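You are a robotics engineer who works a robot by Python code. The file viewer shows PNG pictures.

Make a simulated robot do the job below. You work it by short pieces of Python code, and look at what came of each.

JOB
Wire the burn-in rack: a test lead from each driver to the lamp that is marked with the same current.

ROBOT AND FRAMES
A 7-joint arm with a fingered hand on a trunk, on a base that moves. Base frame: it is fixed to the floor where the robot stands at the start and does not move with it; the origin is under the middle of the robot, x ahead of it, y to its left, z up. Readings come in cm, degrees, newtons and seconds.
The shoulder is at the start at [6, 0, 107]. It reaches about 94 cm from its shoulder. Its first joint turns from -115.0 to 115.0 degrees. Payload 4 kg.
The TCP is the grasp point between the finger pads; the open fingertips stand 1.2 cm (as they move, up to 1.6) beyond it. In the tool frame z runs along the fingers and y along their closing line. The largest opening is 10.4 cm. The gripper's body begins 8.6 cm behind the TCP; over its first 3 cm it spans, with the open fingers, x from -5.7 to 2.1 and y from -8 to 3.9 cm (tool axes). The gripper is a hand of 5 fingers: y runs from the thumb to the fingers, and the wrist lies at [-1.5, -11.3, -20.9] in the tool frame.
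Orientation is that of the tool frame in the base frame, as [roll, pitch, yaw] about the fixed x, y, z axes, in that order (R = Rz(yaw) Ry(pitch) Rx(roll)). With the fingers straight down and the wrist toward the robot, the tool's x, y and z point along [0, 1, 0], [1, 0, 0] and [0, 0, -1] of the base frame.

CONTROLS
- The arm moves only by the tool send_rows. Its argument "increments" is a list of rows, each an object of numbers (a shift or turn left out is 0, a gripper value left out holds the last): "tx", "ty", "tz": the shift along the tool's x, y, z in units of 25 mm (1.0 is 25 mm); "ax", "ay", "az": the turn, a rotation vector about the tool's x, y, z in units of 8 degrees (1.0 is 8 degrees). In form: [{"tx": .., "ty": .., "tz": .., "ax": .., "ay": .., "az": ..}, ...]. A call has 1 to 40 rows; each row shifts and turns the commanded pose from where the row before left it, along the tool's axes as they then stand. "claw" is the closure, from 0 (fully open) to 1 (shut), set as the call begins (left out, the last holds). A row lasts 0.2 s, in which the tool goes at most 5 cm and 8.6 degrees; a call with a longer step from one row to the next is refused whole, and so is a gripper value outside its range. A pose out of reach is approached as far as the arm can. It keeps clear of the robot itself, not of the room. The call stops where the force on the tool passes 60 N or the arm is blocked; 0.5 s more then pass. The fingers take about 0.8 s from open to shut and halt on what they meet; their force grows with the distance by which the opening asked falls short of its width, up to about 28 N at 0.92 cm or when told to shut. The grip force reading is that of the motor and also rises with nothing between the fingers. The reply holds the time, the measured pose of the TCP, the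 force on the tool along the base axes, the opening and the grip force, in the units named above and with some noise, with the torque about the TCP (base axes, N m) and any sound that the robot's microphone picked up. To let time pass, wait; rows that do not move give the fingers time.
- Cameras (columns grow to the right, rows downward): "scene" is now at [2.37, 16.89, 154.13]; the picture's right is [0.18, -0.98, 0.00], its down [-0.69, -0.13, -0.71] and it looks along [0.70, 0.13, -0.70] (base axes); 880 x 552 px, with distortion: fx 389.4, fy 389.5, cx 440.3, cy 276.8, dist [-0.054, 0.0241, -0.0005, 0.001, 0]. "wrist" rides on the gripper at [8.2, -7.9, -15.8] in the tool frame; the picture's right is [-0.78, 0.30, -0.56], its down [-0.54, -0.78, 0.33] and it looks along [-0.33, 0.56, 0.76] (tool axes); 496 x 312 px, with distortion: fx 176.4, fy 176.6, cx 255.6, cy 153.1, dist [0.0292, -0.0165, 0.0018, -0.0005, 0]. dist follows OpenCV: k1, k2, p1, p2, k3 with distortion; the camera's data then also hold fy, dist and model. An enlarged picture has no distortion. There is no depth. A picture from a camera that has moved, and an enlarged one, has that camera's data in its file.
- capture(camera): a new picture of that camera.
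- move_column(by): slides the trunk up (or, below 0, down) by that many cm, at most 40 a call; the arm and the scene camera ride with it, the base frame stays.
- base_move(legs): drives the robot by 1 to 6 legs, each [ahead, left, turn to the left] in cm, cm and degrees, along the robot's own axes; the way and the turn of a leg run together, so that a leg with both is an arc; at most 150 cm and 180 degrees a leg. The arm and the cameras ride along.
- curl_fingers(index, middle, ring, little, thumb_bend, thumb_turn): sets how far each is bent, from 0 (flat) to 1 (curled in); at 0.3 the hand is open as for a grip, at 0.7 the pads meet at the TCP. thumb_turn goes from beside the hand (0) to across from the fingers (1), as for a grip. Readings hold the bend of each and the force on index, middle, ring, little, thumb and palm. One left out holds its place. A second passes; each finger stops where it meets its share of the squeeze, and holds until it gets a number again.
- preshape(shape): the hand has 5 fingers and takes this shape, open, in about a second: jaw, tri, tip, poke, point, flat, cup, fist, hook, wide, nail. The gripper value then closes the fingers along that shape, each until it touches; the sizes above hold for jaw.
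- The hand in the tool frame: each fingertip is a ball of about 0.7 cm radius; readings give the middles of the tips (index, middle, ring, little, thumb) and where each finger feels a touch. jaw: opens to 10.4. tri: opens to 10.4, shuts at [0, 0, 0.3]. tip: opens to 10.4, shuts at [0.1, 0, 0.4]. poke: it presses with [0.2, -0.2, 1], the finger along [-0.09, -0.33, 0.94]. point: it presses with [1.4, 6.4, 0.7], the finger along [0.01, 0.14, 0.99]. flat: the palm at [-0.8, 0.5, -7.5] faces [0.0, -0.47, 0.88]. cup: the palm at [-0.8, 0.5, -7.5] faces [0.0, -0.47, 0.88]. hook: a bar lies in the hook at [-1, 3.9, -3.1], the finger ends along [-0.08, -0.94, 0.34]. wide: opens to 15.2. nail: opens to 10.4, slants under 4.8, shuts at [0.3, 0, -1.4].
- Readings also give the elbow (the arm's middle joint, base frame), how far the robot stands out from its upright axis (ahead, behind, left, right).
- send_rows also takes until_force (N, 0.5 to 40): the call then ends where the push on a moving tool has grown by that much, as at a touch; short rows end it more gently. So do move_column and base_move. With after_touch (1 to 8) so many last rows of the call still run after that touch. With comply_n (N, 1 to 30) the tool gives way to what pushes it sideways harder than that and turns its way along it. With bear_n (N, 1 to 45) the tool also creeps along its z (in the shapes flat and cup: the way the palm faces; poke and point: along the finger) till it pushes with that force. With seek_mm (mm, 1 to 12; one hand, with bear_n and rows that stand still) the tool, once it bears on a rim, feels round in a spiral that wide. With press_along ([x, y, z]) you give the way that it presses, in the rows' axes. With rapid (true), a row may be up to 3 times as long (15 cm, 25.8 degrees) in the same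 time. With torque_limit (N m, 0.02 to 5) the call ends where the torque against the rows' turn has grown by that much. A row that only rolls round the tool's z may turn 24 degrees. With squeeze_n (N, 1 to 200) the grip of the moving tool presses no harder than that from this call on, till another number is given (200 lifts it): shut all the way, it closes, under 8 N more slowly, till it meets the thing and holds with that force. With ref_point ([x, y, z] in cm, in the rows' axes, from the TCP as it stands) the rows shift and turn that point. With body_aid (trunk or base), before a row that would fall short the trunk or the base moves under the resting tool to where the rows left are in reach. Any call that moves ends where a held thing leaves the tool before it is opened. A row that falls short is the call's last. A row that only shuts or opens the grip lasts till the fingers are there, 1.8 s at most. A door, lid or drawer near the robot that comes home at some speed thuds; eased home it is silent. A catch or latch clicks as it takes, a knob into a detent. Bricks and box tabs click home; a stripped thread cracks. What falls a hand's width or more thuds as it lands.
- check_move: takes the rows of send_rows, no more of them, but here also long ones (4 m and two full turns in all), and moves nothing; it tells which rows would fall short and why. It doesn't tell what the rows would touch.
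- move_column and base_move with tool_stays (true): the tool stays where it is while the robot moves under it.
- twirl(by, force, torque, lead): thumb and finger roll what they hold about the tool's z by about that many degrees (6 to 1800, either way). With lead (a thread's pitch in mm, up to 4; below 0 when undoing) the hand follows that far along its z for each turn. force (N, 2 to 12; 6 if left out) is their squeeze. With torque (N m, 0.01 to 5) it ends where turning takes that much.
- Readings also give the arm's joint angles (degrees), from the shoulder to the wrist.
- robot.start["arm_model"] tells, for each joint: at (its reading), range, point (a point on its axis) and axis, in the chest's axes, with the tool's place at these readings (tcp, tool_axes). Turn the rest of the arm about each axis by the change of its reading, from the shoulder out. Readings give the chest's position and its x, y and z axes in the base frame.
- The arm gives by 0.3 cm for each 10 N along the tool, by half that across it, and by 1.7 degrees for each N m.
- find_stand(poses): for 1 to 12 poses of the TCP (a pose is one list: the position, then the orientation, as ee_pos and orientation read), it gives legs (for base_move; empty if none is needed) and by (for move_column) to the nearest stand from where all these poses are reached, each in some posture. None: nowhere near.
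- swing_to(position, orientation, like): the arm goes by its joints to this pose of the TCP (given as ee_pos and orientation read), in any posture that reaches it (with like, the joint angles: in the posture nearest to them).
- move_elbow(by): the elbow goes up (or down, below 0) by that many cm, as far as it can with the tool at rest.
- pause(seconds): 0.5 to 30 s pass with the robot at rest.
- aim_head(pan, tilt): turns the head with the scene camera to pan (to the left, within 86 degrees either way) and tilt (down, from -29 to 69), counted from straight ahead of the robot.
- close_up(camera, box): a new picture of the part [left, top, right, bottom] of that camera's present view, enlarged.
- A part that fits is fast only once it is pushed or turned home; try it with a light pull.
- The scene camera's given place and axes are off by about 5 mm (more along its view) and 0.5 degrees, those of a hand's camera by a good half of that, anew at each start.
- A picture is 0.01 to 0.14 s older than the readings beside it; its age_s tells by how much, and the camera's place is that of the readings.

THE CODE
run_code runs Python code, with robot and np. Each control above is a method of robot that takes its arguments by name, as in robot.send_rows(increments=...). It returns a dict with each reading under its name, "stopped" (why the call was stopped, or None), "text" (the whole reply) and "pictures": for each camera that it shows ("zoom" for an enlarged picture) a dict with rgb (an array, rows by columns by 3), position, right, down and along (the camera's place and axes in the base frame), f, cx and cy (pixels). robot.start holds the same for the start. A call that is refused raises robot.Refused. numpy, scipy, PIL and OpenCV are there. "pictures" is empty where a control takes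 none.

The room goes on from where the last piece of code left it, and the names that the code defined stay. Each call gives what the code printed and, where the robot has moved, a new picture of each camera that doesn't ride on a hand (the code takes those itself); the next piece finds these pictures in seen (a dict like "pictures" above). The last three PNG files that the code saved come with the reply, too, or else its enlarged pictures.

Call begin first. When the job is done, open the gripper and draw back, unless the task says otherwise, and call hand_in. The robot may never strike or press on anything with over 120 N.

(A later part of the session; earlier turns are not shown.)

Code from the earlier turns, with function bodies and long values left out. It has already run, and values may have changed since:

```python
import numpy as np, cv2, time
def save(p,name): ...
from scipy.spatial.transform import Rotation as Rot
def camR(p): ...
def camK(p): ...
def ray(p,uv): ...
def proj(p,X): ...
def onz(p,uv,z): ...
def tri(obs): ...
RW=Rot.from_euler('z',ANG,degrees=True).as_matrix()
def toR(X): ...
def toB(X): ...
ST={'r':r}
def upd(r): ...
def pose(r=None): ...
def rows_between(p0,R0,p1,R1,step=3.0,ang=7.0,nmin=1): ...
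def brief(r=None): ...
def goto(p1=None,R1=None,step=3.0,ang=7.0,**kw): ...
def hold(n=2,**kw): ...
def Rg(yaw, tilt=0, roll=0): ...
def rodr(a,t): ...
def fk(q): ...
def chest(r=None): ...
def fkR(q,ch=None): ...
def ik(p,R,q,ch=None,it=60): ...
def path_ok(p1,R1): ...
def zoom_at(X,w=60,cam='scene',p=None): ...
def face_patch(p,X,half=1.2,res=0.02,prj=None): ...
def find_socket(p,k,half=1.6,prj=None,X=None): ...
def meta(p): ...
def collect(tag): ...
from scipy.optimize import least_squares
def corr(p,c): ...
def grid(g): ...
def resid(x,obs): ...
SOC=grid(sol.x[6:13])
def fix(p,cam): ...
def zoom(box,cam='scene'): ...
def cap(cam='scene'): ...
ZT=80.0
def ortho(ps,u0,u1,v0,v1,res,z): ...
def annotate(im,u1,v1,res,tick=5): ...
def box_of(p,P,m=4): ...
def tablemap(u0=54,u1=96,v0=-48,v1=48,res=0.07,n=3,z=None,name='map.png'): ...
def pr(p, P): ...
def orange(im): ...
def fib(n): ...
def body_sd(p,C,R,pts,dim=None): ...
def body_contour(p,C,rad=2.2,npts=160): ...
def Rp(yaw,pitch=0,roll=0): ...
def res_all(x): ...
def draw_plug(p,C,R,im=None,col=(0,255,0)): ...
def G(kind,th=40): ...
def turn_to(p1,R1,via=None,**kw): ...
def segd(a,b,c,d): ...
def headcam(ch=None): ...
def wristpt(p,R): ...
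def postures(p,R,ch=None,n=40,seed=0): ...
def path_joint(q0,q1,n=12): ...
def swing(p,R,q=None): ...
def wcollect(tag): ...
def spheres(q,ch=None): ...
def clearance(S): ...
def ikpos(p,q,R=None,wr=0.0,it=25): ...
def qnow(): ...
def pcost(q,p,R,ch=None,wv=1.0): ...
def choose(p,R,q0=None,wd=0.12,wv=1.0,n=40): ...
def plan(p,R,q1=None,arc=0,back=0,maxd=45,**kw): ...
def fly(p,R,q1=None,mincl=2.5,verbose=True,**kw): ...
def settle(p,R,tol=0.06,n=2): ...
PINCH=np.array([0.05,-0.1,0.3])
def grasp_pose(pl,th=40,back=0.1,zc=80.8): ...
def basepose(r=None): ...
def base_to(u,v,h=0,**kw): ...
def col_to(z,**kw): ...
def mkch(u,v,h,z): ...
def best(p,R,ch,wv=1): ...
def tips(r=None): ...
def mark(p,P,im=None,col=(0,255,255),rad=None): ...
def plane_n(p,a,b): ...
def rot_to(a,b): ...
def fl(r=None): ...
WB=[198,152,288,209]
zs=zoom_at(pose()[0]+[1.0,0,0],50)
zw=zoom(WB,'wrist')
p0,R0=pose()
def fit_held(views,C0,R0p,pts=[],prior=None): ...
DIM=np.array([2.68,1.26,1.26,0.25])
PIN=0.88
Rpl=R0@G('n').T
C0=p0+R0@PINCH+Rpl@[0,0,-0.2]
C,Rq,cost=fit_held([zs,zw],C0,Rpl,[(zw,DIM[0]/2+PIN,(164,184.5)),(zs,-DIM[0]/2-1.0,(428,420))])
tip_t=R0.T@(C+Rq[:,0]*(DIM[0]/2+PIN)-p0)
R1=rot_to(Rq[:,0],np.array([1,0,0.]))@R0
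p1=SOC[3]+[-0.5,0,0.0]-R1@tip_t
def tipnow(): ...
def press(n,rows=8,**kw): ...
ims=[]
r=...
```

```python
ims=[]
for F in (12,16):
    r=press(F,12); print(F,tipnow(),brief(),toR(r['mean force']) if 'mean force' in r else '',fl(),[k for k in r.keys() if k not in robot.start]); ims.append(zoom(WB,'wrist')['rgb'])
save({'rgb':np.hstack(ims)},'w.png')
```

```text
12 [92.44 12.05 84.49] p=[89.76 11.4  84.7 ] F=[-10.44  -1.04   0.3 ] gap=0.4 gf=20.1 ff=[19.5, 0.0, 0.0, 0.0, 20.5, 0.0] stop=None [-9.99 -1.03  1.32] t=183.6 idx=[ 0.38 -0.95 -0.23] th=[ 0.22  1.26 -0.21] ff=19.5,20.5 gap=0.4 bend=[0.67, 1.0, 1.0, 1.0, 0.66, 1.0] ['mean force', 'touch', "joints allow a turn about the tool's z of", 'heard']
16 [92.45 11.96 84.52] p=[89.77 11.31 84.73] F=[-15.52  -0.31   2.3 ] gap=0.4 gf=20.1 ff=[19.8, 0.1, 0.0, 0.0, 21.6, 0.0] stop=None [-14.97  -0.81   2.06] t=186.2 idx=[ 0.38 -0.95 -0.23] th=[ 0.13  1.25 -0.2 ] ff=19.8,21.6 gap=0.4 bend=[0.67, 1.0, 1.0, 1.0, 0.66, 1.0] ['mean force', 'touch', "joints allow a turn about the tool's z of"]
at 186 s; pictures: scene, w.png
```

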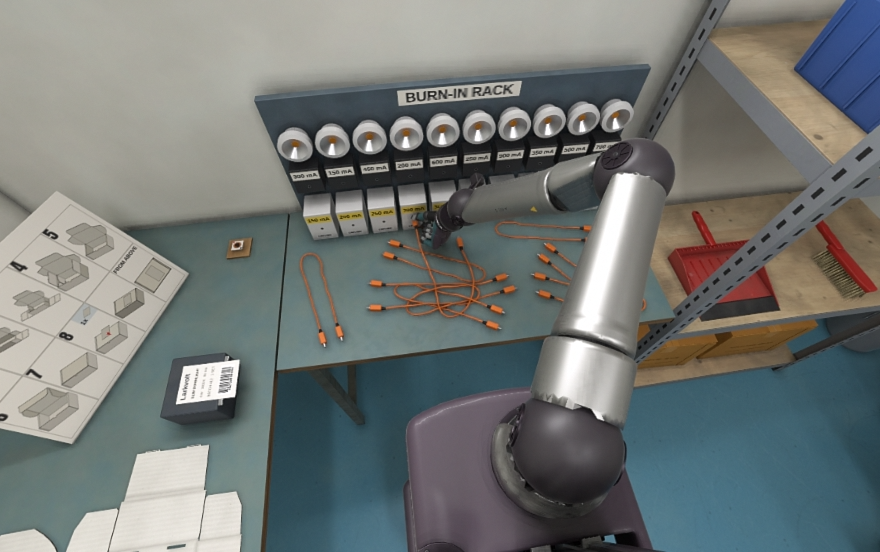

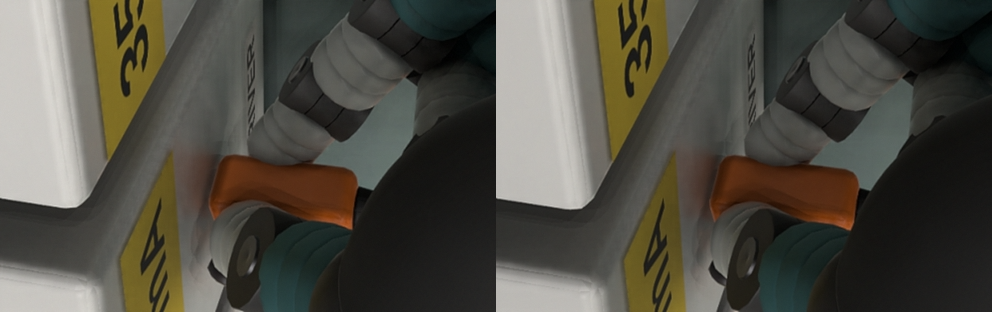

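```python
HEARD=[]
def upd(r):
    ST['r']=r
    if r.get('heard'): HEARD.append((r['t'],r['heard'])); print('HEARD',r['t'],r['heard'])
    return r
def brief(r=None):
    r=r or ST['r']; p,R=pose(r); F=toR(r.get('mean force',r['ft_force']))
    return f"p={p} F={np.round(F,1)} gap={r['finger_gap']} ff={r['finger forces'][0]},{r['finger forces'][4]}"+(f" other={r['finger forces']}" if max(r['finger forces'][1:4]+r['finger forces'][5:])>0.6 else '')+(f" stop={r['stopped'][:60]}" if r['stopped'] else '')
def nudge(d,n=1,tail=3,**kw):
    p,R=pose(); t=R.T@np.array(d,float)/2.5/n
    return upd(robot.send_rows(increments=[dict(tx=float(t[0]),ty=float(t[1]),tz=float(t[2]))]*n+[{'tx':0}]*tail,**kw))
for i in range(8):
    r=nudge([-0.12,0,0]); print(brief())
    if toR(r['mean force'])[0]>1.5: break
save(zoom(WB,'wrist'),'w.png')
```

```text
p=[89.76 11.3  84.73] F=[-13.6   0.2   1.4] gap=0.44 ff=19.5,21.3
p=[89.7  11.42 84.61] F=[-11.7   0.1   1. ] gap=0.45 ff=20.1,21.3
p=[89.7  11.43 84.61] F=[-11.    0.1   0.6] gap=0.45 ff=20.1,21.1
p=[89.82 11.32 84.62] F=[-8.2 -0.1  1.2] gap=0.43 ff=19.6,20.0
p=[89.81 11.32 84.62] F=[-6.9 -0.2  0.4] gap=0.42 ff=19.6,19.8
p=[89.79 11.35 84.62] F=[-4.2 -0.  -0. ] gap=0.54 ff=21.0,20.9
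p=[89.77 11.46 84.64] F=[-2.   1.3 -2.5] gap=0.55 ff=21.1,19.0
p=[89.77 11.46 84.66] F=[-2.   1.4 -2.6] gap=0.54 ff=21.0,18.8
at 193 s; pictures: scene, w.png
```

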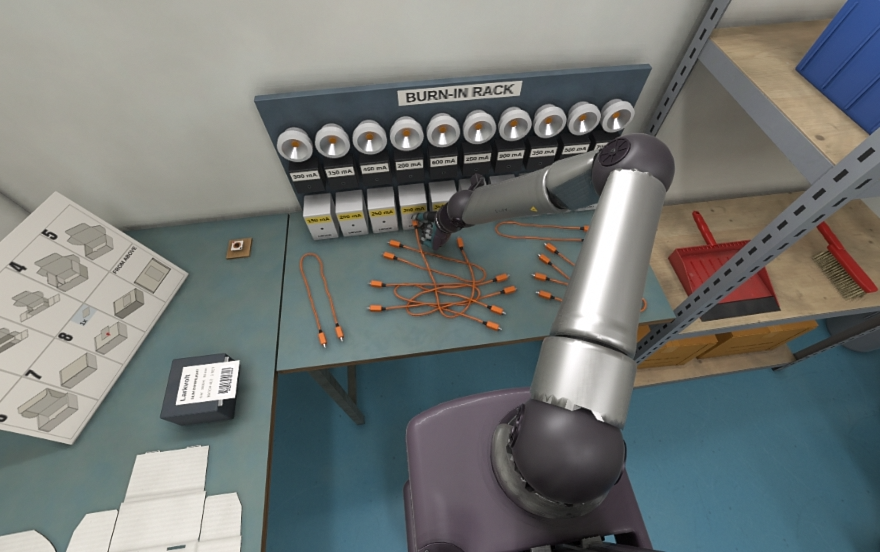

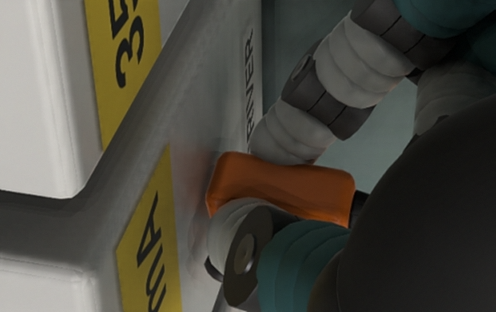

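```python
for i in range(6):
    r=nudge([-0.12,0,0]); print(brief())
    if toR(r['mean force'])[0]>1.8: break
im1=zoom(WB,'wrist')['rgb']
r=nudge([0.15,0,0]); r=hold(5,claw=0.76); print(brief())
p0,R0=pose()
r=nudge(-3*R0[:,2],n=4,tail=0); print(brief())
im2=zoom(WB,'wrist')['rgb']
r=nudge([-2,-2,6],n=4,tail=1); print(brief(),r['joint angles'])
save({'rgb':np.hstack([im1,im2])},'w.png'); save(zoom_at(SOC[3]+[-4,0,-1],100),'a.png')
```

```text
p=[89.74 11.47 84.65] F=[ 0.4  1.9 -2.1] gap=0.54 ff=20.6,19.2
p=[89.5  11.34 84.61] F=[ 2.7  1.7 -1.8] gap=0.54 ff=20.3,18.9
p=[89.39 11.51 84.75] F=[ 0.1  0.  -0.6] gap=2.58 ff=0.1,0.1
p=[87.76  9.28 85.8 ] F=[ 0.1 -0.3  0.3] gap=2.58 ff=0.0,0.1
p=[85.68  7.31 91.69] F=[ 0.4  0.5 -0.3] gap=2.58 ff=0.1,0.0 [40.2, 66.2, 50.5, 100.7, 102.9, -17.2, -2.5]
at 200 s; pictures: scene, w.png, a.png
```

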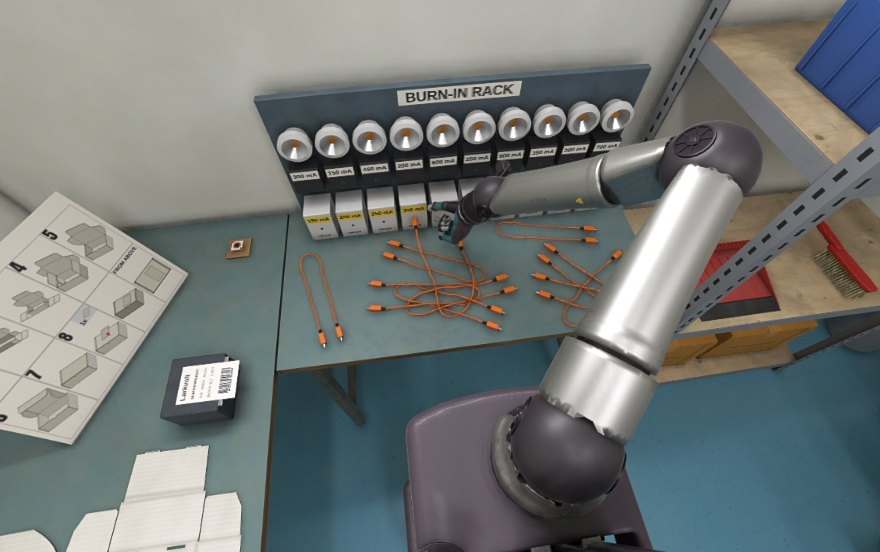

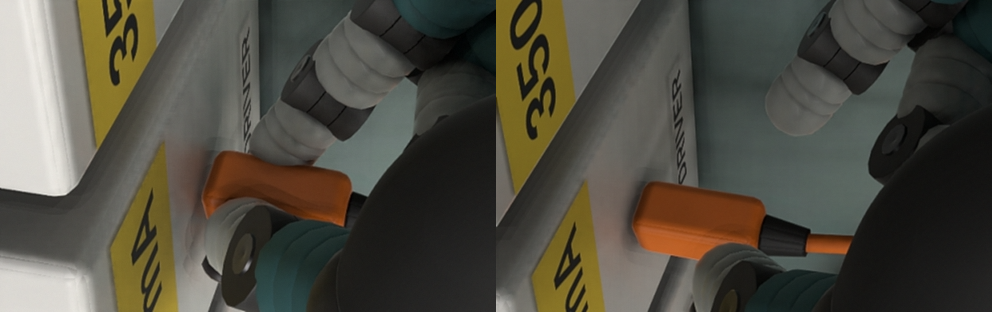

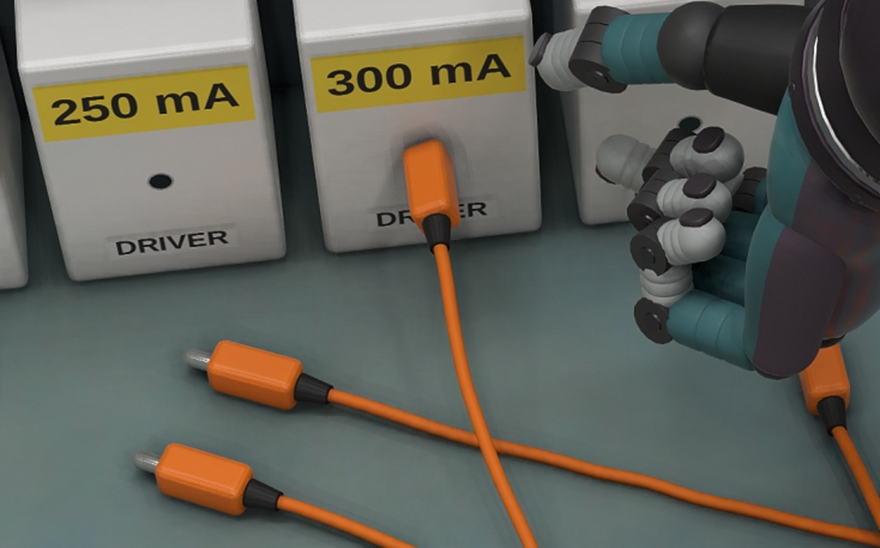

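```python
def asym(d,sc): return np.where(d>0,np.sqrt(sc*sc*9*np.log1p((d/(3*sc))**2)),-np.sqrt(sc*sc*np.log1p((d/sc)**2)*0.5))
def fit_table(z,g,zc=None):
    zc=zc or ZT+0.63; c=body_contour(z,np.array([g[0],g[1],zc]))
    if c is None: return None,9
    x=np.array(g,float)
    for sc in (10,3,1):
        x=least_squares(lambda x:np.r_[asym(body_sd(z,np.array([x[0],x[1],zc]),Rp(x[2]),c)/0.03,sc),(x[2]-g[2])/15],x,x_scale=[1,1,30],max_nfev=30).x
    d=body_sd(z,np.array([x[0],x[1],zc]),Rp(x[2]),c)
    return x,float(np.mean(np.abs(d)<0.07))
def locate(g):
    z=zoom_at(np.array([g[0],g[1],80.6]),70); x,qy=fit_table(z,g); print('locate',x,round(qy,2)); return x
QPARK=np.array([75,38,5,100,0,-45,30.])
def park():
    p,R,_=fkR(QPARK); p0=pose()[0]
    if p0[2]<100: goto([min(p0[0],82),p0[1],102])
    return fly(p,R,QPARK,verbose=False,maxd=60)
def look(u0=54,u1=96,v0=-48,v1=48,res=0.08,n=3):
    b=basepose(); h=headcam(); d=np.array([74,(v0+v1)/2,80])-h
    upd(robot.aim_head(pan=float(np.degrees(np.arctan2(d[1],d[0]))*0.6-b[2]),tilt=58)); return tablemap(u0,u1,v0,v1,res,n)
print(fkR(QPARK)[0],clearance(spheres(QPARK)).min())
park(); print(base_to(23,12)); ps=look()
```

```text
[ 54.07 -63.7  116.36] -0.2421270376228577
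Traceback (most recent call last):
  File "code39", line 22, in <module>
    park(); print(base_to(23,12)); ps=look()
    ~~~~^^
  File "code39", line 17, in park
    return fly(p,R,QPARK,verbose=False,maxd=60)
  File "code20", line 53, in fly
    if cl<mincl: raise Exception('path too close')
                 ^^^^^^^^^^^^^^^^^^^^^^^^^^^^^^^^^
Exception: path too close
at 202 s; pictures: scene
```

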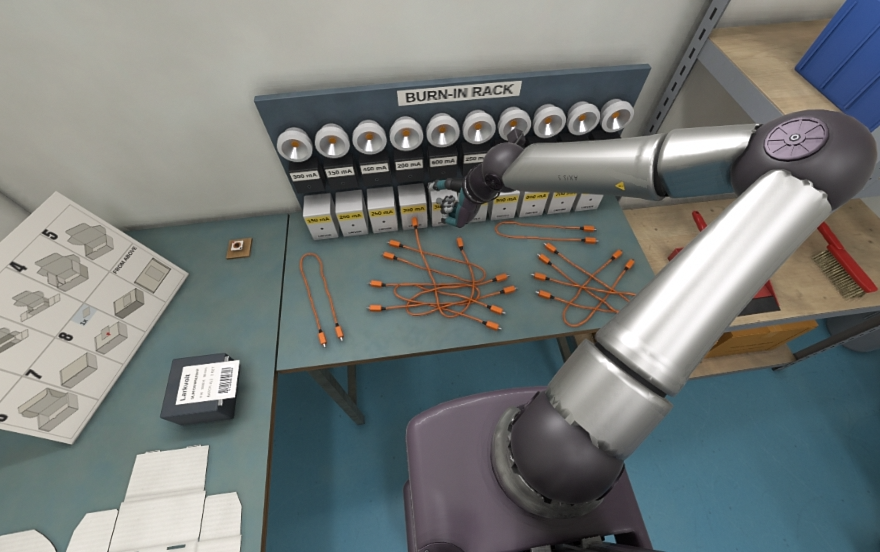

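```python
for q in ([50,45,10,120,0,-45,30],[45,40,20,115,20,-45,30],[55,35,10,125,0,-50,30],[40,45,30,120,30,-50,30]):
    p,R,pts=fkR(q); print(q,p,pts[3],wristpt(p,R),[round(clearance(spheres(np.array(q,float),mkch(23,v,0,118))).min(),1) for v in (12,0,-10)])
save({'rgb':np.zeros((8,8,3))},'n.png')
```

```text
[50, 45, 10, 120, 0, -45, 30] [ 71.91 -32.09  96.12] [ 44.93 -19.06 142.76] [ 54.59 -22.4  109.27] [np.float64(14.9), np.float64(11.6), np.float64(1.6)]
[45, 40, 20, 115, 20, -45, 30] [ 80.89 -28.58 104.55] [ 44.94 -16.01 144.83] [ 62.04 -17.81 114.32] [np.float64(11.9), np.float64(11.9), np.float64(5.6)]
[55, 35, 10, 125, 0, -50, 30] [ 68.84 -36.04 104.31] [ 40.54 -16.54 146.69] [ 51.28 -23.24 114.04] [np.float64(20.6), np.float64(8.6), np.float64(-1.4)]
[40, 45, 30, 120, 30, -50, 30] [ 81.54 -16.05  99.75] [ 47.98 -16.01 142.76] [ 62.49  -8.42 111.81] [np.float64(11.3), np.float64(11.3), np.float64(11.3)]
at 202 s; pictures: n.png
```

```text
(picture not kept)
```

```python
def park(bv=None):
    p0=pose()[0]
    if p0[2]<98: goto([min(p0[0],82),p0[1],100])
    b=basepose(); chs=[chest()]+([mkch(b[0],bv,0,118)] if bv is not None else [])
    for q1 in (62,55,48,40,32,25):
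        q=np.array([q1,35,5,132,0,-38,30.])
        if min(clearance(spheres(q,c)).min() for c in chs)>8: break
    p,R,_=fkR(q); r=fly(p,R,q,verbose=False,maxd=60)
    if bv is not None: print('base',base_to(23,bv))
    return r
park(12); print(brief()); ps=look()
```

```text
base [23.07 11.61 -0.15]
p=[ 56.33 -24.34  96.15] F=[0.9 0.8 0.4] gap=2.58 ff=0.0,0.1
at 209 s; pictures: scene, map.png
```

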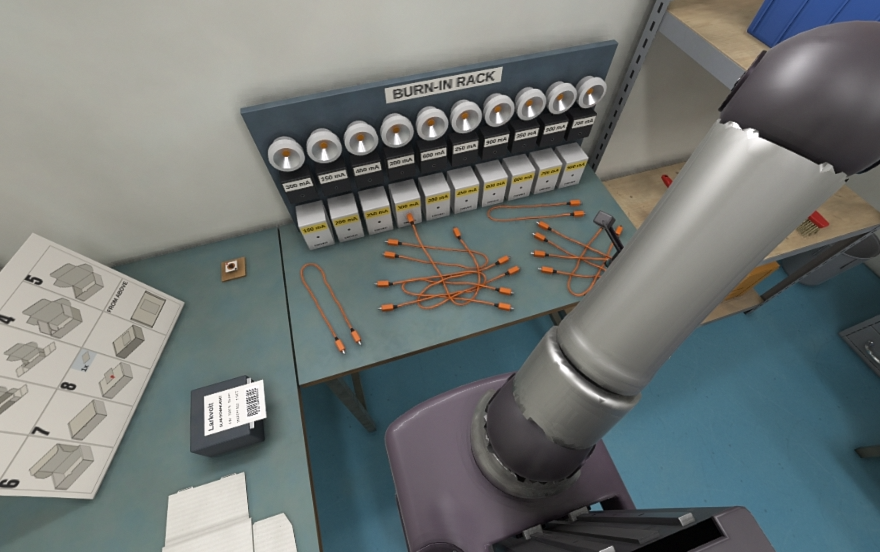

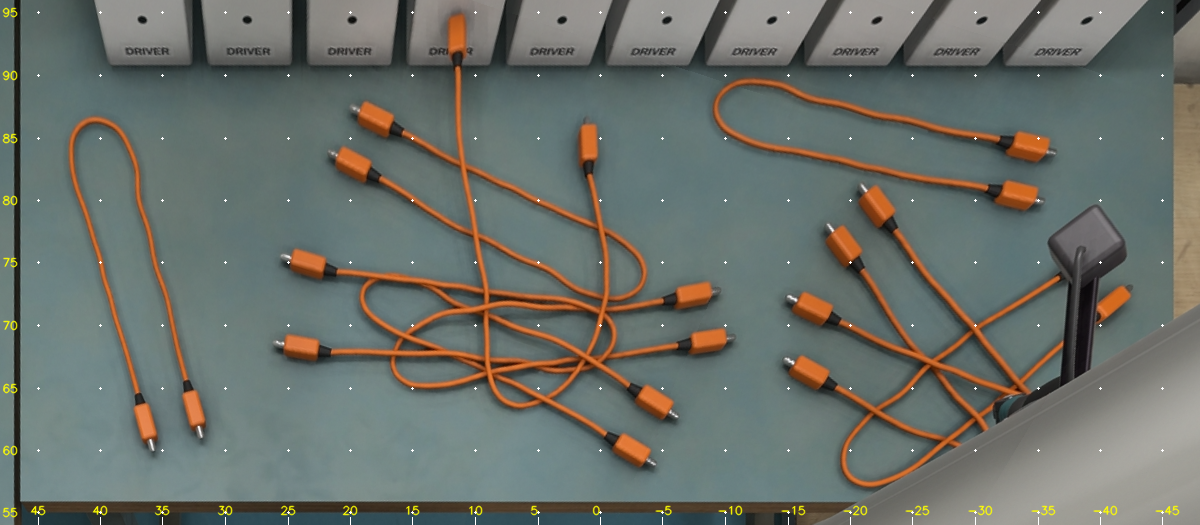

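```python
GR={}
def famq(p,R):
    # posture of the q6<0 family with the elbow up
    p=np.array(p,float); c,C=chest(); w=C.T@(wristpt(p,R)-c); az=-np.degrees(np.arctan2(w[1],w[0]-6)); out=[]
    for d in (0,15,30,-15):
        for q5 in (-140,-80,-20,40,100,150):
            q,e=ik(p,R,[az+d,65,d,100,q5,-60,30])
            if e<1e-3 and q[5]<0: out.append((pcost(q,p,R,wv=0)+0.25*abs(q[2]-12)+0.05*abs(q[6]-30),q))
    if not out: return choose(p,R,wv=0)
    return min(out,key=lambda o:o[0])[1]
def hover(pl,th=40,claw=0.74,arc=0):
    if abs(ST['r']['finger_gap']-10.4*(1-claw)+0.15)>0.4: hold(4,claw=claw)
    gp,gR=grasp_pose(pl,th,zc=80.95); hp=gp+[0,0,9]
    if hp[0]>83: hp[0]=83
    fly(hp,gR,famq(hp,gR),arc=arc)
    goto(gp+[0,0,5.5],gR,step=1.5); goto(gp+[0,0,1.8],gR,step=1.2); hold(1)
    z=zoom_at(np.array([pl[0],pl[1],80.9]),90,'wrist'); x,qy=fit_table(z,pl,ZT+0.75)
    print('wrist fit',x,round(qy,2),'d',x-pl,np.round(qnow()))
    GR.update(th=th,pl=x if qy>0.45 and np.linalg.norm(x[:2]-pl[:2])<1 else np.array(pl,float))
    GR['im0']=draw_plug(z,np.r_[x[:2],80.75],Rp(x[2]))
    return x,qy
def grab(back=0.1,lift=4,sq=20):
    pl=GR['pl']; gp,gR=grasp_pose(pl,GR['th'],back,zc=80.95)
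    goto(gp+[0,0,0.55],gR,step=0.8,ang=3); settle(gp+[0,0,0.55],gR,0.1,1)
    r=nudge([0,0,-1.2],n=10,tail=0,until_force=3); r=hold(2); print('touch',brief())
    if pose()[0][2]>gp[2]+0.3: GR['im1']=zoom(WB,'wrist')['rgb']; save({'rgb':np.hstack([GR['im0'],GR['im1']])},'w.png'); raise Exception('touched high')
    hold(6,claw=1.0,squeeze_n=8); r=hold(4,claw=1.0,squeeze_n=sq); print('closed',brief())
    p0,R0=pose(); GR['zt']=p0[2]; GR['tips0']=np.array(r['fingertips'])[[0,4]]
    z=zoom(WB,'wrist'); GR['im1']=z['rgb']
    Rq=R0@G('n',GR['th']).T; GR['dz']=80.75-p0[2]
    if lift: nudge([0,0,lift],n=int(np.ceil(lift/0.8)),tail=1); print('lifted',brief())
def fit_inhand(z=None,pts=[]):
    z=z or zoom(WB,'wrist'); p0,R0=pose(); Gm=G('n',GR['th']); Rpl=R0@Gm.T
    tp=np.array(ST['r']['fingertips'])[[0,4]]@Gm.T; mid=tp.mean(0); dzf=(mid-(GR['tips0']@Gm.T).mean(0))[2]
    c0=np.array([mid[0]+0.15,mid[1]-0.05,GR['dz']-0.1+dzf])
    def prior(C,R):
        c=Rpl.T@(C-p0); a=Rpl.T@R[:,0]
        return np.array([(c[2]-c0[2])/0.03,(c[1]-c0[1])/0.3,a[2]/0.012])
    C,Rq,cost=fit_held([z],p0+Rpl@c0,Rpl,pts,prior)
    GR['tip_t']=R0.T@(C+Rq[:,0]*(DIM[0]/2+PIN)-p0); GR['ax_t']=R0.T@Rq[:,0]
    print('in hand',Rpl.T@(C-p0),'rpy',np.round(Rot.from_matrix(Rpl.T@Rq).as_euler('xyz',degrees=True)),'cost %.0f'%cost,'mid',mid)
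    return z,C,Rq
def tipnow():
    p,R=pose(); return p+R@GR['tip_t']
x=locate((75,23.4,75)); hover(x); grab()
z,C,Rq=fit_inhand()
save({'rgb':np.hstack([GR['im0'],GR['im1'],draw_plug(z,C,Rq)])},'w.png')
```

```text
locate [74.83 23.39 73.88] 1.0
fly 2 clear 8.9 low 88.9 [ 11.  52.  13. 123. -22. -43.  45.]
wrist fit [74.8  23.33 74.22] 0.79 d [-0.03 -0.06  0.33] [ 10.  66.  12. 117. -21. -50.  41.]
touch p=[74.68 22.88 81.16] F=[-0.1  0.   1.3] gap=2.54 ff=0.0,0.8
closed p=[74.68 22.88 81.14] F=[-0.3 -0.1  0.1] gap=1.07 ff=7.5,7.3
lifted p=[74.64 22.93 85.49] F=[-0.5  0.   0.4] gap=1.07 ff=7.4,7.4
in hand [ 0.19  0.01 -0.49] rpy [-9. -0.  4.] cost 9 mid [ 0.36 -0.06 -0.16]
at 223 s; pictures: scene, w.png
```

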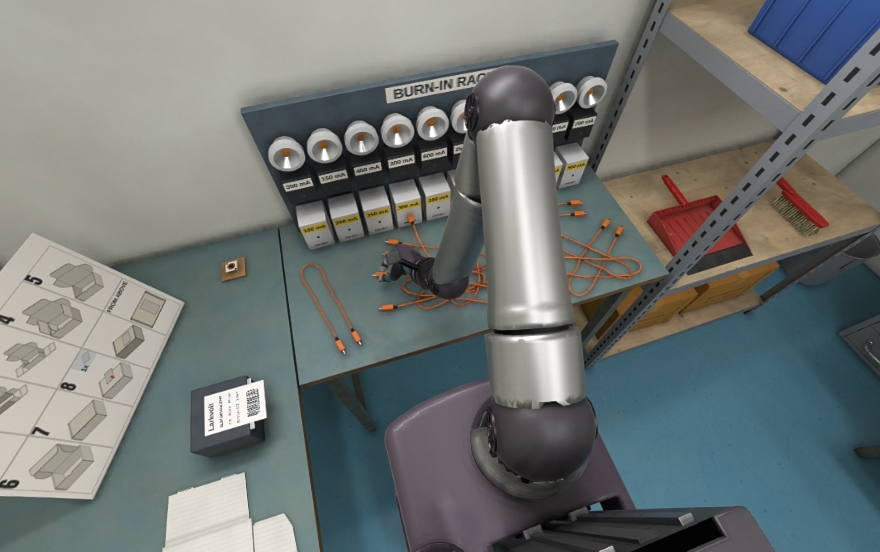

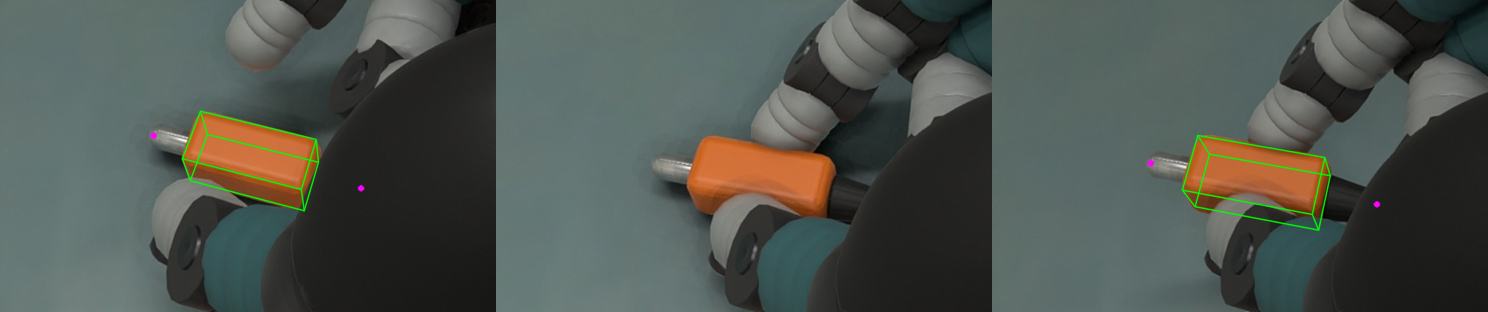

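```python
UX=np.array([1,0,0.])
WB2=[183,146,283,209]
def aim(k,dist,roll=0):
    R=Rg(0,GR['th'],roll); R=rot_to(R@GR['ax_t'],UX)@R
    return SOC[k]+[-dist,0,0.12]-R@GR['tip_t'],R
def present(k,roll=0,arc=0,back=0,dist=3.0,up=1.5,q1=None,**kw):
    GR['k']=k; GR['roll']=roll; p,R=aim(k,dist,roll); p=p+[0,0,up]
    fly(p,R,famq(p,R) if q1 is None else q1,arc=arc,back=back,maxd=35,**kw); print(brief())
def see_socket(z):
    k=GR['k']; f=find_socket(z,k,1.0)
    S=SOC[k]+[0,0,0.12]
    if f is None: print('socket not seen'); return None
    v=toR(ray(z,f[0])[0]); o=toR(z['position']); S2=o+v*((S-o)@v)
    print('socket off',S2-S,'score %.2f'%f[1]); return S2
def align(dists=(1.6,1.0)):
    k=GR['k']; off=np.zeros(3); ims=[]
    for i,d in enumerate(dists):
        p,R=aim(k,d,GR['roll']); goto(p+off,R,step=0.8,ang=3); hold(1)
        z,C,Rq=fit_inhand(zoom(WB2,'wrist')); S=see_socket(z)
        if S is not None: off=S-(SOC[k]+[0,0,0.12])
    GR['S']=SOC[k]+[0,0,0.12]+off
    print('tip-socket',tipnow()-GR['S'],'axis',pose()[1]@GR['ax_t'],brief())
    GR['ima']=mark(z,[GR['S'],tipnow()+[GR['S'][0]-tipnow()[0],0,0]],draw_plug(z,C,Rq)); GR['off']=off
    save({'rgb':GR['ima']},'w.png')
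present(1,arc=1.5); align()
```

```text
fly 4 clear 4.2 low 84.4 [-12.  74.  34.  78.  83. -79.  17.]
p=[85.71 28.04 86.5 ] F=[-0.  -0.3 -0.4] gap=0.95 ff=8.3,8.4
in hand [ 0.51  0.14 -0.56] rpy [-8. -0.  5.] cost 9 mid [ 0.26 -0.09 -0.23]
socket off [ 0.01  0.13 -0.06] score 0.98
in hand [ 0.72  0.05 -0.53] rpy [-8. -0.  2.] cost 9 mid [ 0.36 -0.06 -0.2 ]
socket off [ 0.03  0.08 -0.03] score 0.98
tip-socket [-0.92 -0.23 -0.08] axis [ 1.   -0.06 -0.01] p=[87.31 28.08 85.03] F=[ 0.4 -0.1 -0.4] gap=0.9 ff=8.0,7.9
at 232 s; pictures: scene, w.png
```

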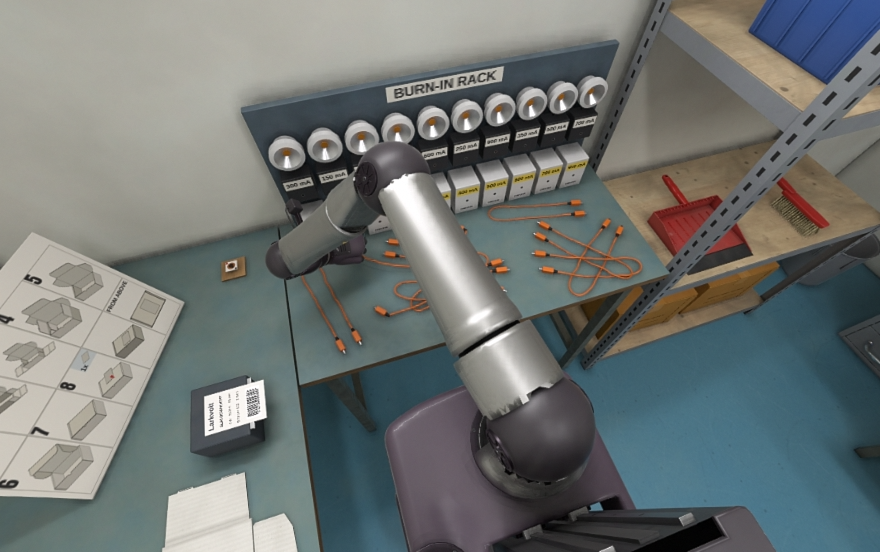

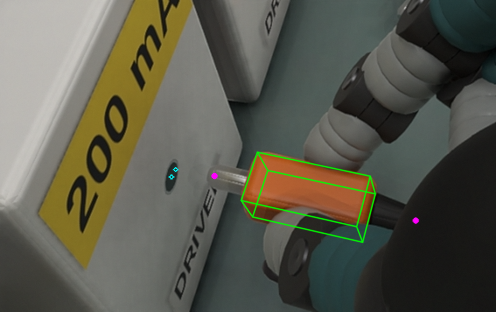

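```python
for i in range(4):
    r=hold(2); p0,R0=pose(); rr=robot.close_up(camera='wrist',box=WB2); z=fix(rr['pictures']['zoom'],'wrist')
    print(p0,R0.T@(toR(z['position'])-p0),R0.T@toR(z['along']),z['f'],z['cx'],z['cy'],rr.get('ee_pos'))
    fit_inhand(z)
z,C,Rq=fit_inhand(zoom(WB,'wrist')); print(z['f'],z['cx'],z['cy'])
save({'rgb':draw_plug(z,C,Rq)},'w.png')
```

```text
[87.31 28.1  85.03] [  7.43  -7.56 -15.29] [-0.33  0.56  0.76] 876.3 359.3 35.4 None
in hand [ 0.67  0.11 -0.48] rpy [-4. -0.  3.] cost 9 mid [ 0.25  0.   -0.15]
[87.31 28.1  85.03] [  7.43  -7.55 -15.29] [-0.33  0.56  0.76] 876.3 359.3 35.4 None
in hand [ 0.69  0.1  -0.48] rpy [-4. -0.  3.] cost 9 mid [ 0.25  0.   -0.15]
[87.31 28.1  85.03] [  7.43  -7.55 -15.29] [-0.33  0.56  0.76] 876.3 359.3 35.4 None
in hand [ 0.69  0.11 -0.48] rpy [-4. -0.  2.] cost 9 mid [ 0.25  0.   -0.15]
[87.31 28.1  85.03] [  7.43  -7.55 -15.29] [-0.33  0.56  0.76] 876.3 359.3 35.4 None
in hand [ 0.69  0.11 -0.48] rpy [-4. -0.  2.] cost 9 mid [ 0.25  0.   -0.15]
in hand [ 0.7   0.11 -0.48] rpy [-4. -0.  2.] cost 10 mid [ 0.25  0.   -0.15]
970.1 316.7 5.9
at 240 s; pictures: scene, w.png
```

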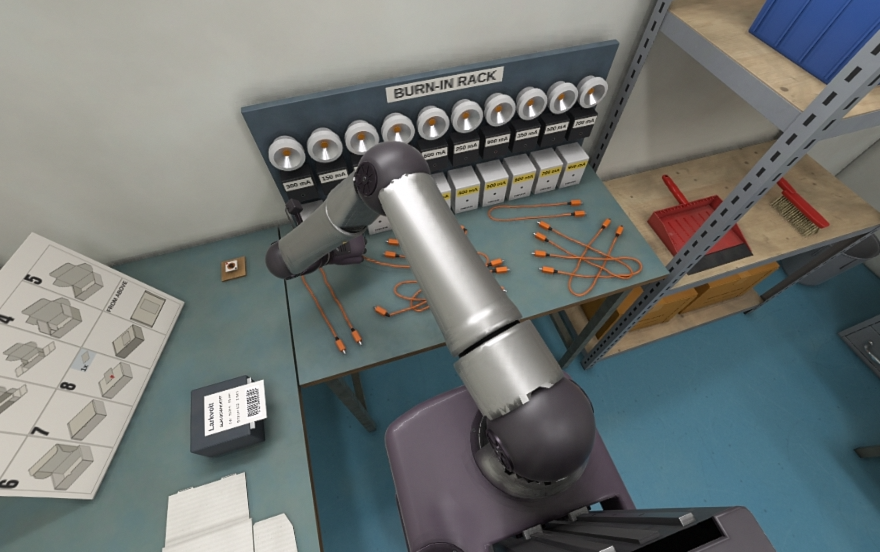

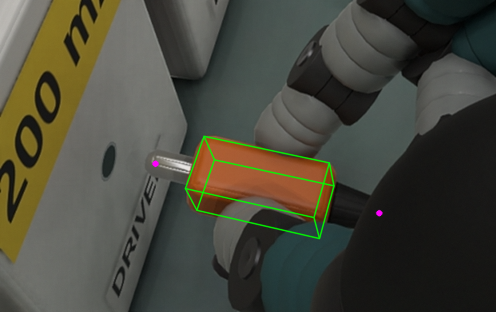

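```python
p0,R0=pose(); CAM_T=R0.T@(toR(z['position'])-p0); CAM_R=R0.T@RW.T@camR(z)
def pose_of(z):
    R=RW.T@camR(z)@CAM_R.T; return toR(z['position'])-R@CAM_T,R
def fit_inhand(z=None,pts=[],verbose=True):
    z=z or zoom(WB2,'wrist'); p0,R0=pose_of(z); Gm=G('n',GR['th']); Rpl=R0@Gm.T
    tp=np.array(ST['r']['fingertips'])[[0,4]]@Gm.T; mid=tp.mean(0); dzf=(mid-(GR['tips0']@Gm.T).mean(0))[2]
    c0=np.array([mid[0]+0.3,mid[1]+0.1,GR['dz']-0.1+0.7*dzf])
    def prior(C,R):
        c=Rpl.T@(C-p0); a=Rpl.T@R[:,0]
        return np.array([(c[2]-c0[2])/0.03,(c[1]-c0[1])/0.3,(a[2]-GR.get('pitch',0))/0.012])
    C,Rq,cost=fit_held([z],p0+Rpl@c0,Rpl,pts,prior)
    GR['tip_t']=R0.T@(C+Rq[:,0]*(DIM[0]/2+PIN)-p0); GR['ax_t']=R0.T@Rq[:,0]; GR['cost']=cost
    if verbose: print('in hand',Rpl.T@(C-p0),'rpy',np.round(Rot.from_matrix(Rpl.T@Rq).as_euler('xyz',degrees=True)),'cost %.0f'%cost,'mid',mid,'lag',p0-pose()[0])
    return z,C,Rq
def align(d=0.8,n=4,tol=0.11):
    k=GR['k']; off=np.zeros(3); hold(2); fit_inhand(verbose=False)
    p,R=aim(k,1.5,GR['roll']); goto(p,R,step=0.8,ang=3); hold(2)
    for i in range(n):
        z,C,Rq=fit_inhand(); S=see_socket(z)
        if S is not None: off=S-(SOC[k]+[0,0,0.12])
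        S=SOC[k]+[0,0,0.12]+off; T=C+Rq[:,0]*(DIM[0]/2+PIN); e=S+[-d,0,0]-T
        if (np.abs(e[1:]).max()<tol and abs(e[0])<0.3 and Rq[0,0]>0.997) or i==n-1: break
        p0,R0=pose(); R1=rot_to(Rq[:,0],UX)@R0 if Rq[0,0]<0.9985 else R0
        goto(p0+e+(R0-R1)@GR['tip_t'],R1,step=0.6,ang=2.5); hold(2)
    GR['S']=S; GR['e']=e; GR['ucon']=pose_of(z)[0][0]+S[0]-T[0]
    print('tip-socket',T-S,'axis',Rq[:,0],brief())
    GR['ima']=mark(z,[S,T+[S[0]-T[0],0,0]],draw_plug(z,C,Rq))
    save({'rgb':GR['ima']},'w.png')
def depth(): return pose()[0][0]-GR['ucon']
def touch():
    r=nudge([GR['ucon']+1.2-pose()[0][0],0,0],n=16,tail=0,until_force=4); r=hold(2); print('touch depth %.2f'%depth(),brief())
    GR['imt']=zoom(WB2,'wrist')['rgb']; return depth()
align(); touch(); save({'rgb':np.hstack([GR['ima'],GR['imt']])},'w.png')
```

```text
in hand [ 0.76  0.09 -0.51] rpy [ 0. -0. -1.] cost 10 mid [ 0.31 -0.02 -0.19] lag [-0.14  0.17  0.  ]
socket off [-0.    0.24 -0.11] score 0.97
in hand [ 0.77  0.08 -0.52] rpy [-3. -0. -1.] cost 10 mid [ 0.25 -0.04 -0.21] lag [-0.1   0.04  0.04]
socket off [-0.08  0.05 -0.05] score 0.97
tip-socket [-0.75 -0.06  0.03] axis [ 1. -0. -0.] p=[87.43 27.93 85.04] F=[ 0.2 -0.2 -0.2] gap=0.94 ff=7.8,7.9
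touch depth 0.35 p=[88.43 27.87 85.13] F=[-0.2 -0.1 -0.2] gap=0.71 ff=8.1,8.2
at 252 s; pictures: scene, w.png
```

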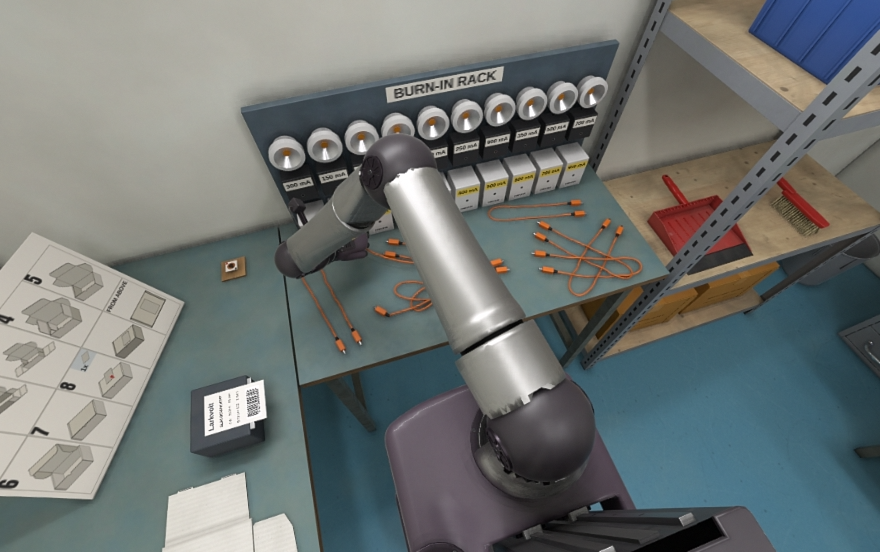

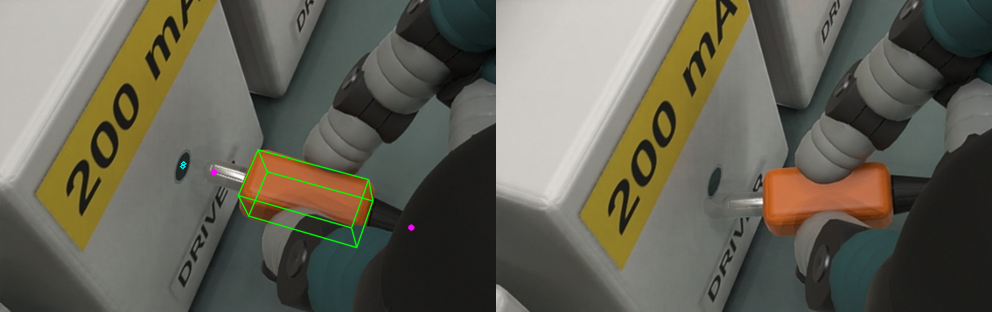

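```python
z=zoom(WB2,'wrist'); f=find_socket(z,1,1.0); print(f)
def onface(z,uv,u):
    v=toR(ray(z,uv)[0]); o=toR(z['position']); return o+v*(u-o[0])/v[0]
Sf=onface(z,f[0],SOC[1][0]); print(Sf,onface(z,(224,205),SOC[1][0])-Sf, np.array(ST['r']['fingertips'])[[0,4]]@G('n').T,ST['r']['touch'])
im1=z['rgb']
r=nudge([-2,0,1],n=4); print(brief()); im2=zoom(WB2,'wrist')['rgb']
tgt=np.array([85.5,28,86.5]); RI=Rg(0,40,60)
fly(tgt,RI,famq(tgt,RI),maxd=25,mincl=2); hold(2)
zs=zoom_at(pose()[0]+[1.0,0,0],50); zw=zoom(WB2,'wrist')
save(zs,'a.png'); save({'rgb':np.hstack([im1,im2,zw['rgb']])},'w.png')
```

```text
(array([218.01, 181.68]), 0.9715409874916077)
[91.13 28.32 84.57] [ 0.    0.12 -0.92] [[ 0.3  -0.97 -0.18]
 [-0.35  0.86 -0.54]] [[0.04, 0.81, 0.27], None, None, None, [-0.46, -0.37, 0.15]]
p=[86.53 27.88 86.06] F=[-0.2 -0.2 -0.4] gap=0.64 ff=7.6,7.6
fly 2 clear 3.3 low 83.4 [ 26.  75.  50. 100.  54. -30.  43.]
Traceback (most recent call last):
  File "code46", line 9, in <module>
    fly(tgt,RI,famq(tgt,RI),maxd=25,mincl=2); hold(2)
    ~~~^^^^^^^^^^^^^^^^^^^^^^^^^^^^^^^^^^^^^
  File "code20", line 57, in fly
    if r['stopped']: raise Exception('swing stopped: '+str(r['stopped']))
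                     ^^^^^^^^^^^^^^^^^^^^^^^^^^^^^^^^^^^^^^^^^^^^^^^^^^^^
Exception: swing stopped: the held thing left the tool; the commanded pose is now the measured one
at 257 s; pictures: scene, 445_zoom.png, 447_zoom.png
```

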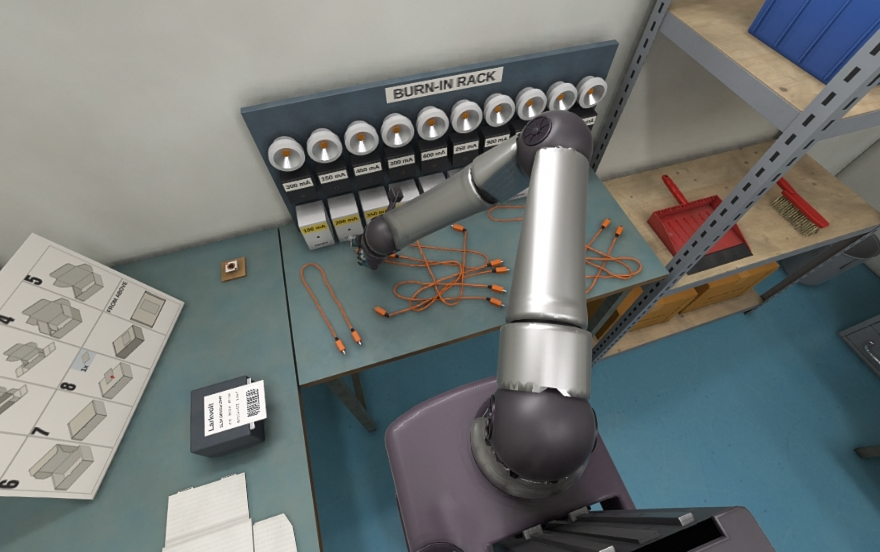

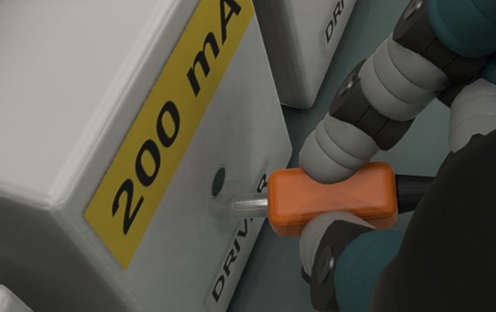

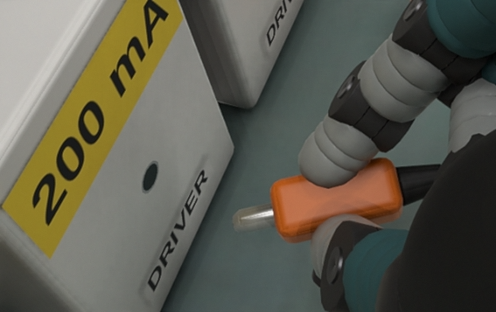

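```python
hold(4,claw=0.74); goto(pose()[0]+[-4,0,8]); 
def cmp(tag=''):
    z=zoom(WB2,'wrist'); p0,R0=pose(); pc,Rc=pose_of(z); pf,Rf,_=fkR(qnow())
    print(tag,'cam-read',pc-p0,np.degrees(Rot.from_matrix(Rc@R0.T).as_rotvec()),'camT',R0.T@(toR(z['position'])-p0),'fk-read',pf-p0)
    return z
for pp,RR in [([80,24,92],Rg(0,40)),([76,22,90],Rg(74,40)),([78,10,92],Rg(30,40))]:
    fly(pp,RR,famq(pp,RR),verbose=False); cmp('a'); hold(3); cmp('b'); nudge([0,0,3],n=4,tail=1); cmp('c'); hold(3); cmp('d')
park(); ps=look(54,96,-15,48,0.07,2)
```

```text
a cam-read [-0.24  0.13  0.14] [ 0.13 -0.06  0.06] camT [  7.33  -7.64 -15.58] fk-read [-0.12  0.02  0.08]
b cam-read [-0.24  0.13  0.14] [ 0.15 -0.06  0.  ] camT [  7.34  -7.64 -15.57] fk-read [-0.08  0.07  0.13]
c cam-read [-0.12 -0.08  0.  ] [ 0.17 -0.08 -0.03] camT [  7.34  -7.42 -15.38] fk-read [-0.09 -0.11  0.01]
d cam-read [-0.11 -0.08 -0.01] [ 0.19 -0.12 -0.03] camT [  7.33  -7.42 -15.38] fk-read [-0.07 -0.11  0.02]
a cam-read [-0.18 -0.31  0.08] [0.23 0.07 0.05] camT [  7.18  -7.6  -15.61] fk-read [-0.11 -0.06 -0.04]
b cam-read [-0.18 -0.32  0.08] [ 0.24 -0.    0.03] camT [  7.16  -7.61 -15.61] fk-read [-0.1  -0.1  -0.05]
c cam-read [-0.24 -0.08  0.17] [ 0.25 -0.06 -0.08] camT [  7.37  -7.76 -15.53] fk-read [-0.11 -0.03  0.01]
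d cam-read [-0.25 -0.08  0.17] [ 0.3  -0.   -0.12] camT [  7.38  -7.75 -15.54] fk-read [-0.12  0.01  0.04]
a cam-read [-0.24 -0.03  0.11] [ 0.1   0.09 -0.04] camT [  7.36  -7.61 -15.51] fk-read [-0.09 -0.06  0.  ]
b cam-read [-0.23 -0.03  0.1 ] [ 0.07  0.14 -0.02] camT [  7.37  -7.61 -15.51] fk-read [-0.09 -0.06  0.02]
c cam-read [-0.16 -0.06  0.12] [-0.05 -0.02 -0.  ] camT [  7.38  -7.59 -15.48] fk-read [-0.1   0.   -0.04]
d cam-read [-0.16 -0.06  0.12] [-0.02 -0.01  0.  ] camT [  7.38  -7.58 -15.48] fk-read [-0.12 -0.06 -0.03]
at 282 s; pictures: scene, map.png
```

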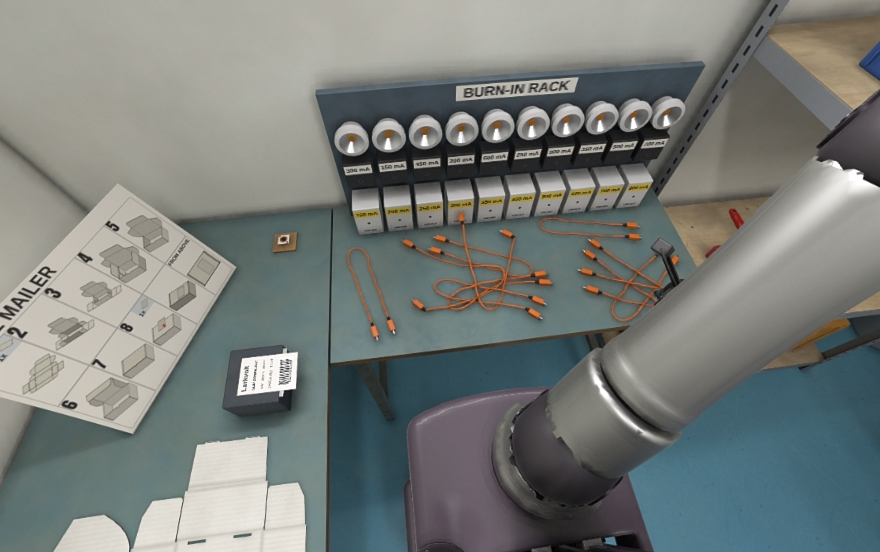

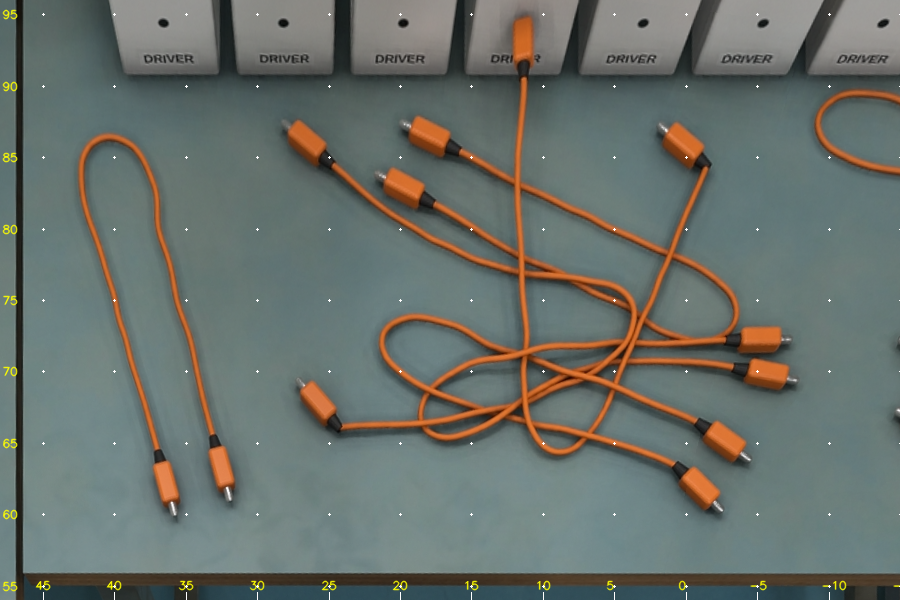

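```python
CAM_T=np.array([7.34,-7.6,-15.48])
for zt in (98,104,110):
    ch=mkch(24,16,0,zt); print('z',zt)
    for nm,(pp,RR) in {'pick45':grasp_pose((86,26,45)),'pick70':grasp_pose((68,24,70)),'pick195':grasp_pose((63,33,-165)),'d0':([88,36,84.5],Rg(0,40,68)),'d1':([88,28,84.5],Rg(0,40,65)),'l1':([91,28,96.5],Rg(0,40,65)),'d3':([88,4,84.5],Rg(0,40,55))}.items():
        print('  ',nm,best(pp,RR,ch,1 if nm[0]!='p' else 0))
save({'rgb':np.zeros((8,8,3))},'n.png')
```

```text
z 98
   pick45 (array([ 33.,  54.,  57., 114.,  47., -49., -12.]), 0, -1)
   pick70 (array([   9.,   24.,    4.,  142.,  149.,   39., -118.]), 90, 7)
   pick195 (array([ 24.,  68.,  59.,  85.,  -9.,  80., -61.]), 0, 16)
   d0 (array([ 34.,  64.,  72., 101.,  88., -36.,  18.]), 9, 3)
   d1 (array([ 46.,  71.,  80., 103.,  88., -44.,   5.]), 0, 4)
   l1 (array([-15.,  27., -14.,  91.,  40.,  35.,  98.]), 0, 4)
   d3 (array([ 66.,  61.,  69.,  95., 117., -37., -41.]), 0, 7)
z 104
   pick45 (array([ 14.,  51.,  30., 112.,  35., -41.,  14.]), 0, 0)
   pick70 (array([  6.,  39.,   1., 140., -26., -52.,  54.]), 81, 7)
   pick195 (array([ -1.,  58.,  15.,  84.,  24.,  79., -91.]), 0, 9)
   d0 (array([ 27.,  62.,  57., 100.,  80., -25.,  29.]), 51, 3)
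   d1 (array([ 32.,  55.,  49., 103.,  94., -16.,  14.]), 77, 4)
   l1 (array([ 44.,  70.,  87.,  95.,  95., -52.,  -3.]), 0, 4)
   d3 (array([ 63.,  65.,  62.,  96., 112., -30., -38.]), 21, 6)
z 110
   pick45 (array([ -1.,  56.,  11., 109.,  24., -41.,  36.]), 0, 0)
   pick70 (array([ 13.,  54.,   7., 136., -22., -59.,  43.]), 62, 7)
   pick195 (array([ -4.,  65.,  12.,  81.,  26.,  75., -95.]), 0, 8)
   d0 (array([ 26.,  72.,  55.,  99.,  65., -26.,  38.]), 45, 3)
   d1 (array([ 29.,  62.,  43., 101.,  69., -13.,  37.]), 86, 4)
   l1 (array([ 44.,  74.,  80.,  96.,  89., -46.,   1.]), 0, 4)
   d3 (array([ 70., 103.,  90.,  94.,  72., -58., -35.]), 36, 6)
at 282 s; pictures: n.png
```

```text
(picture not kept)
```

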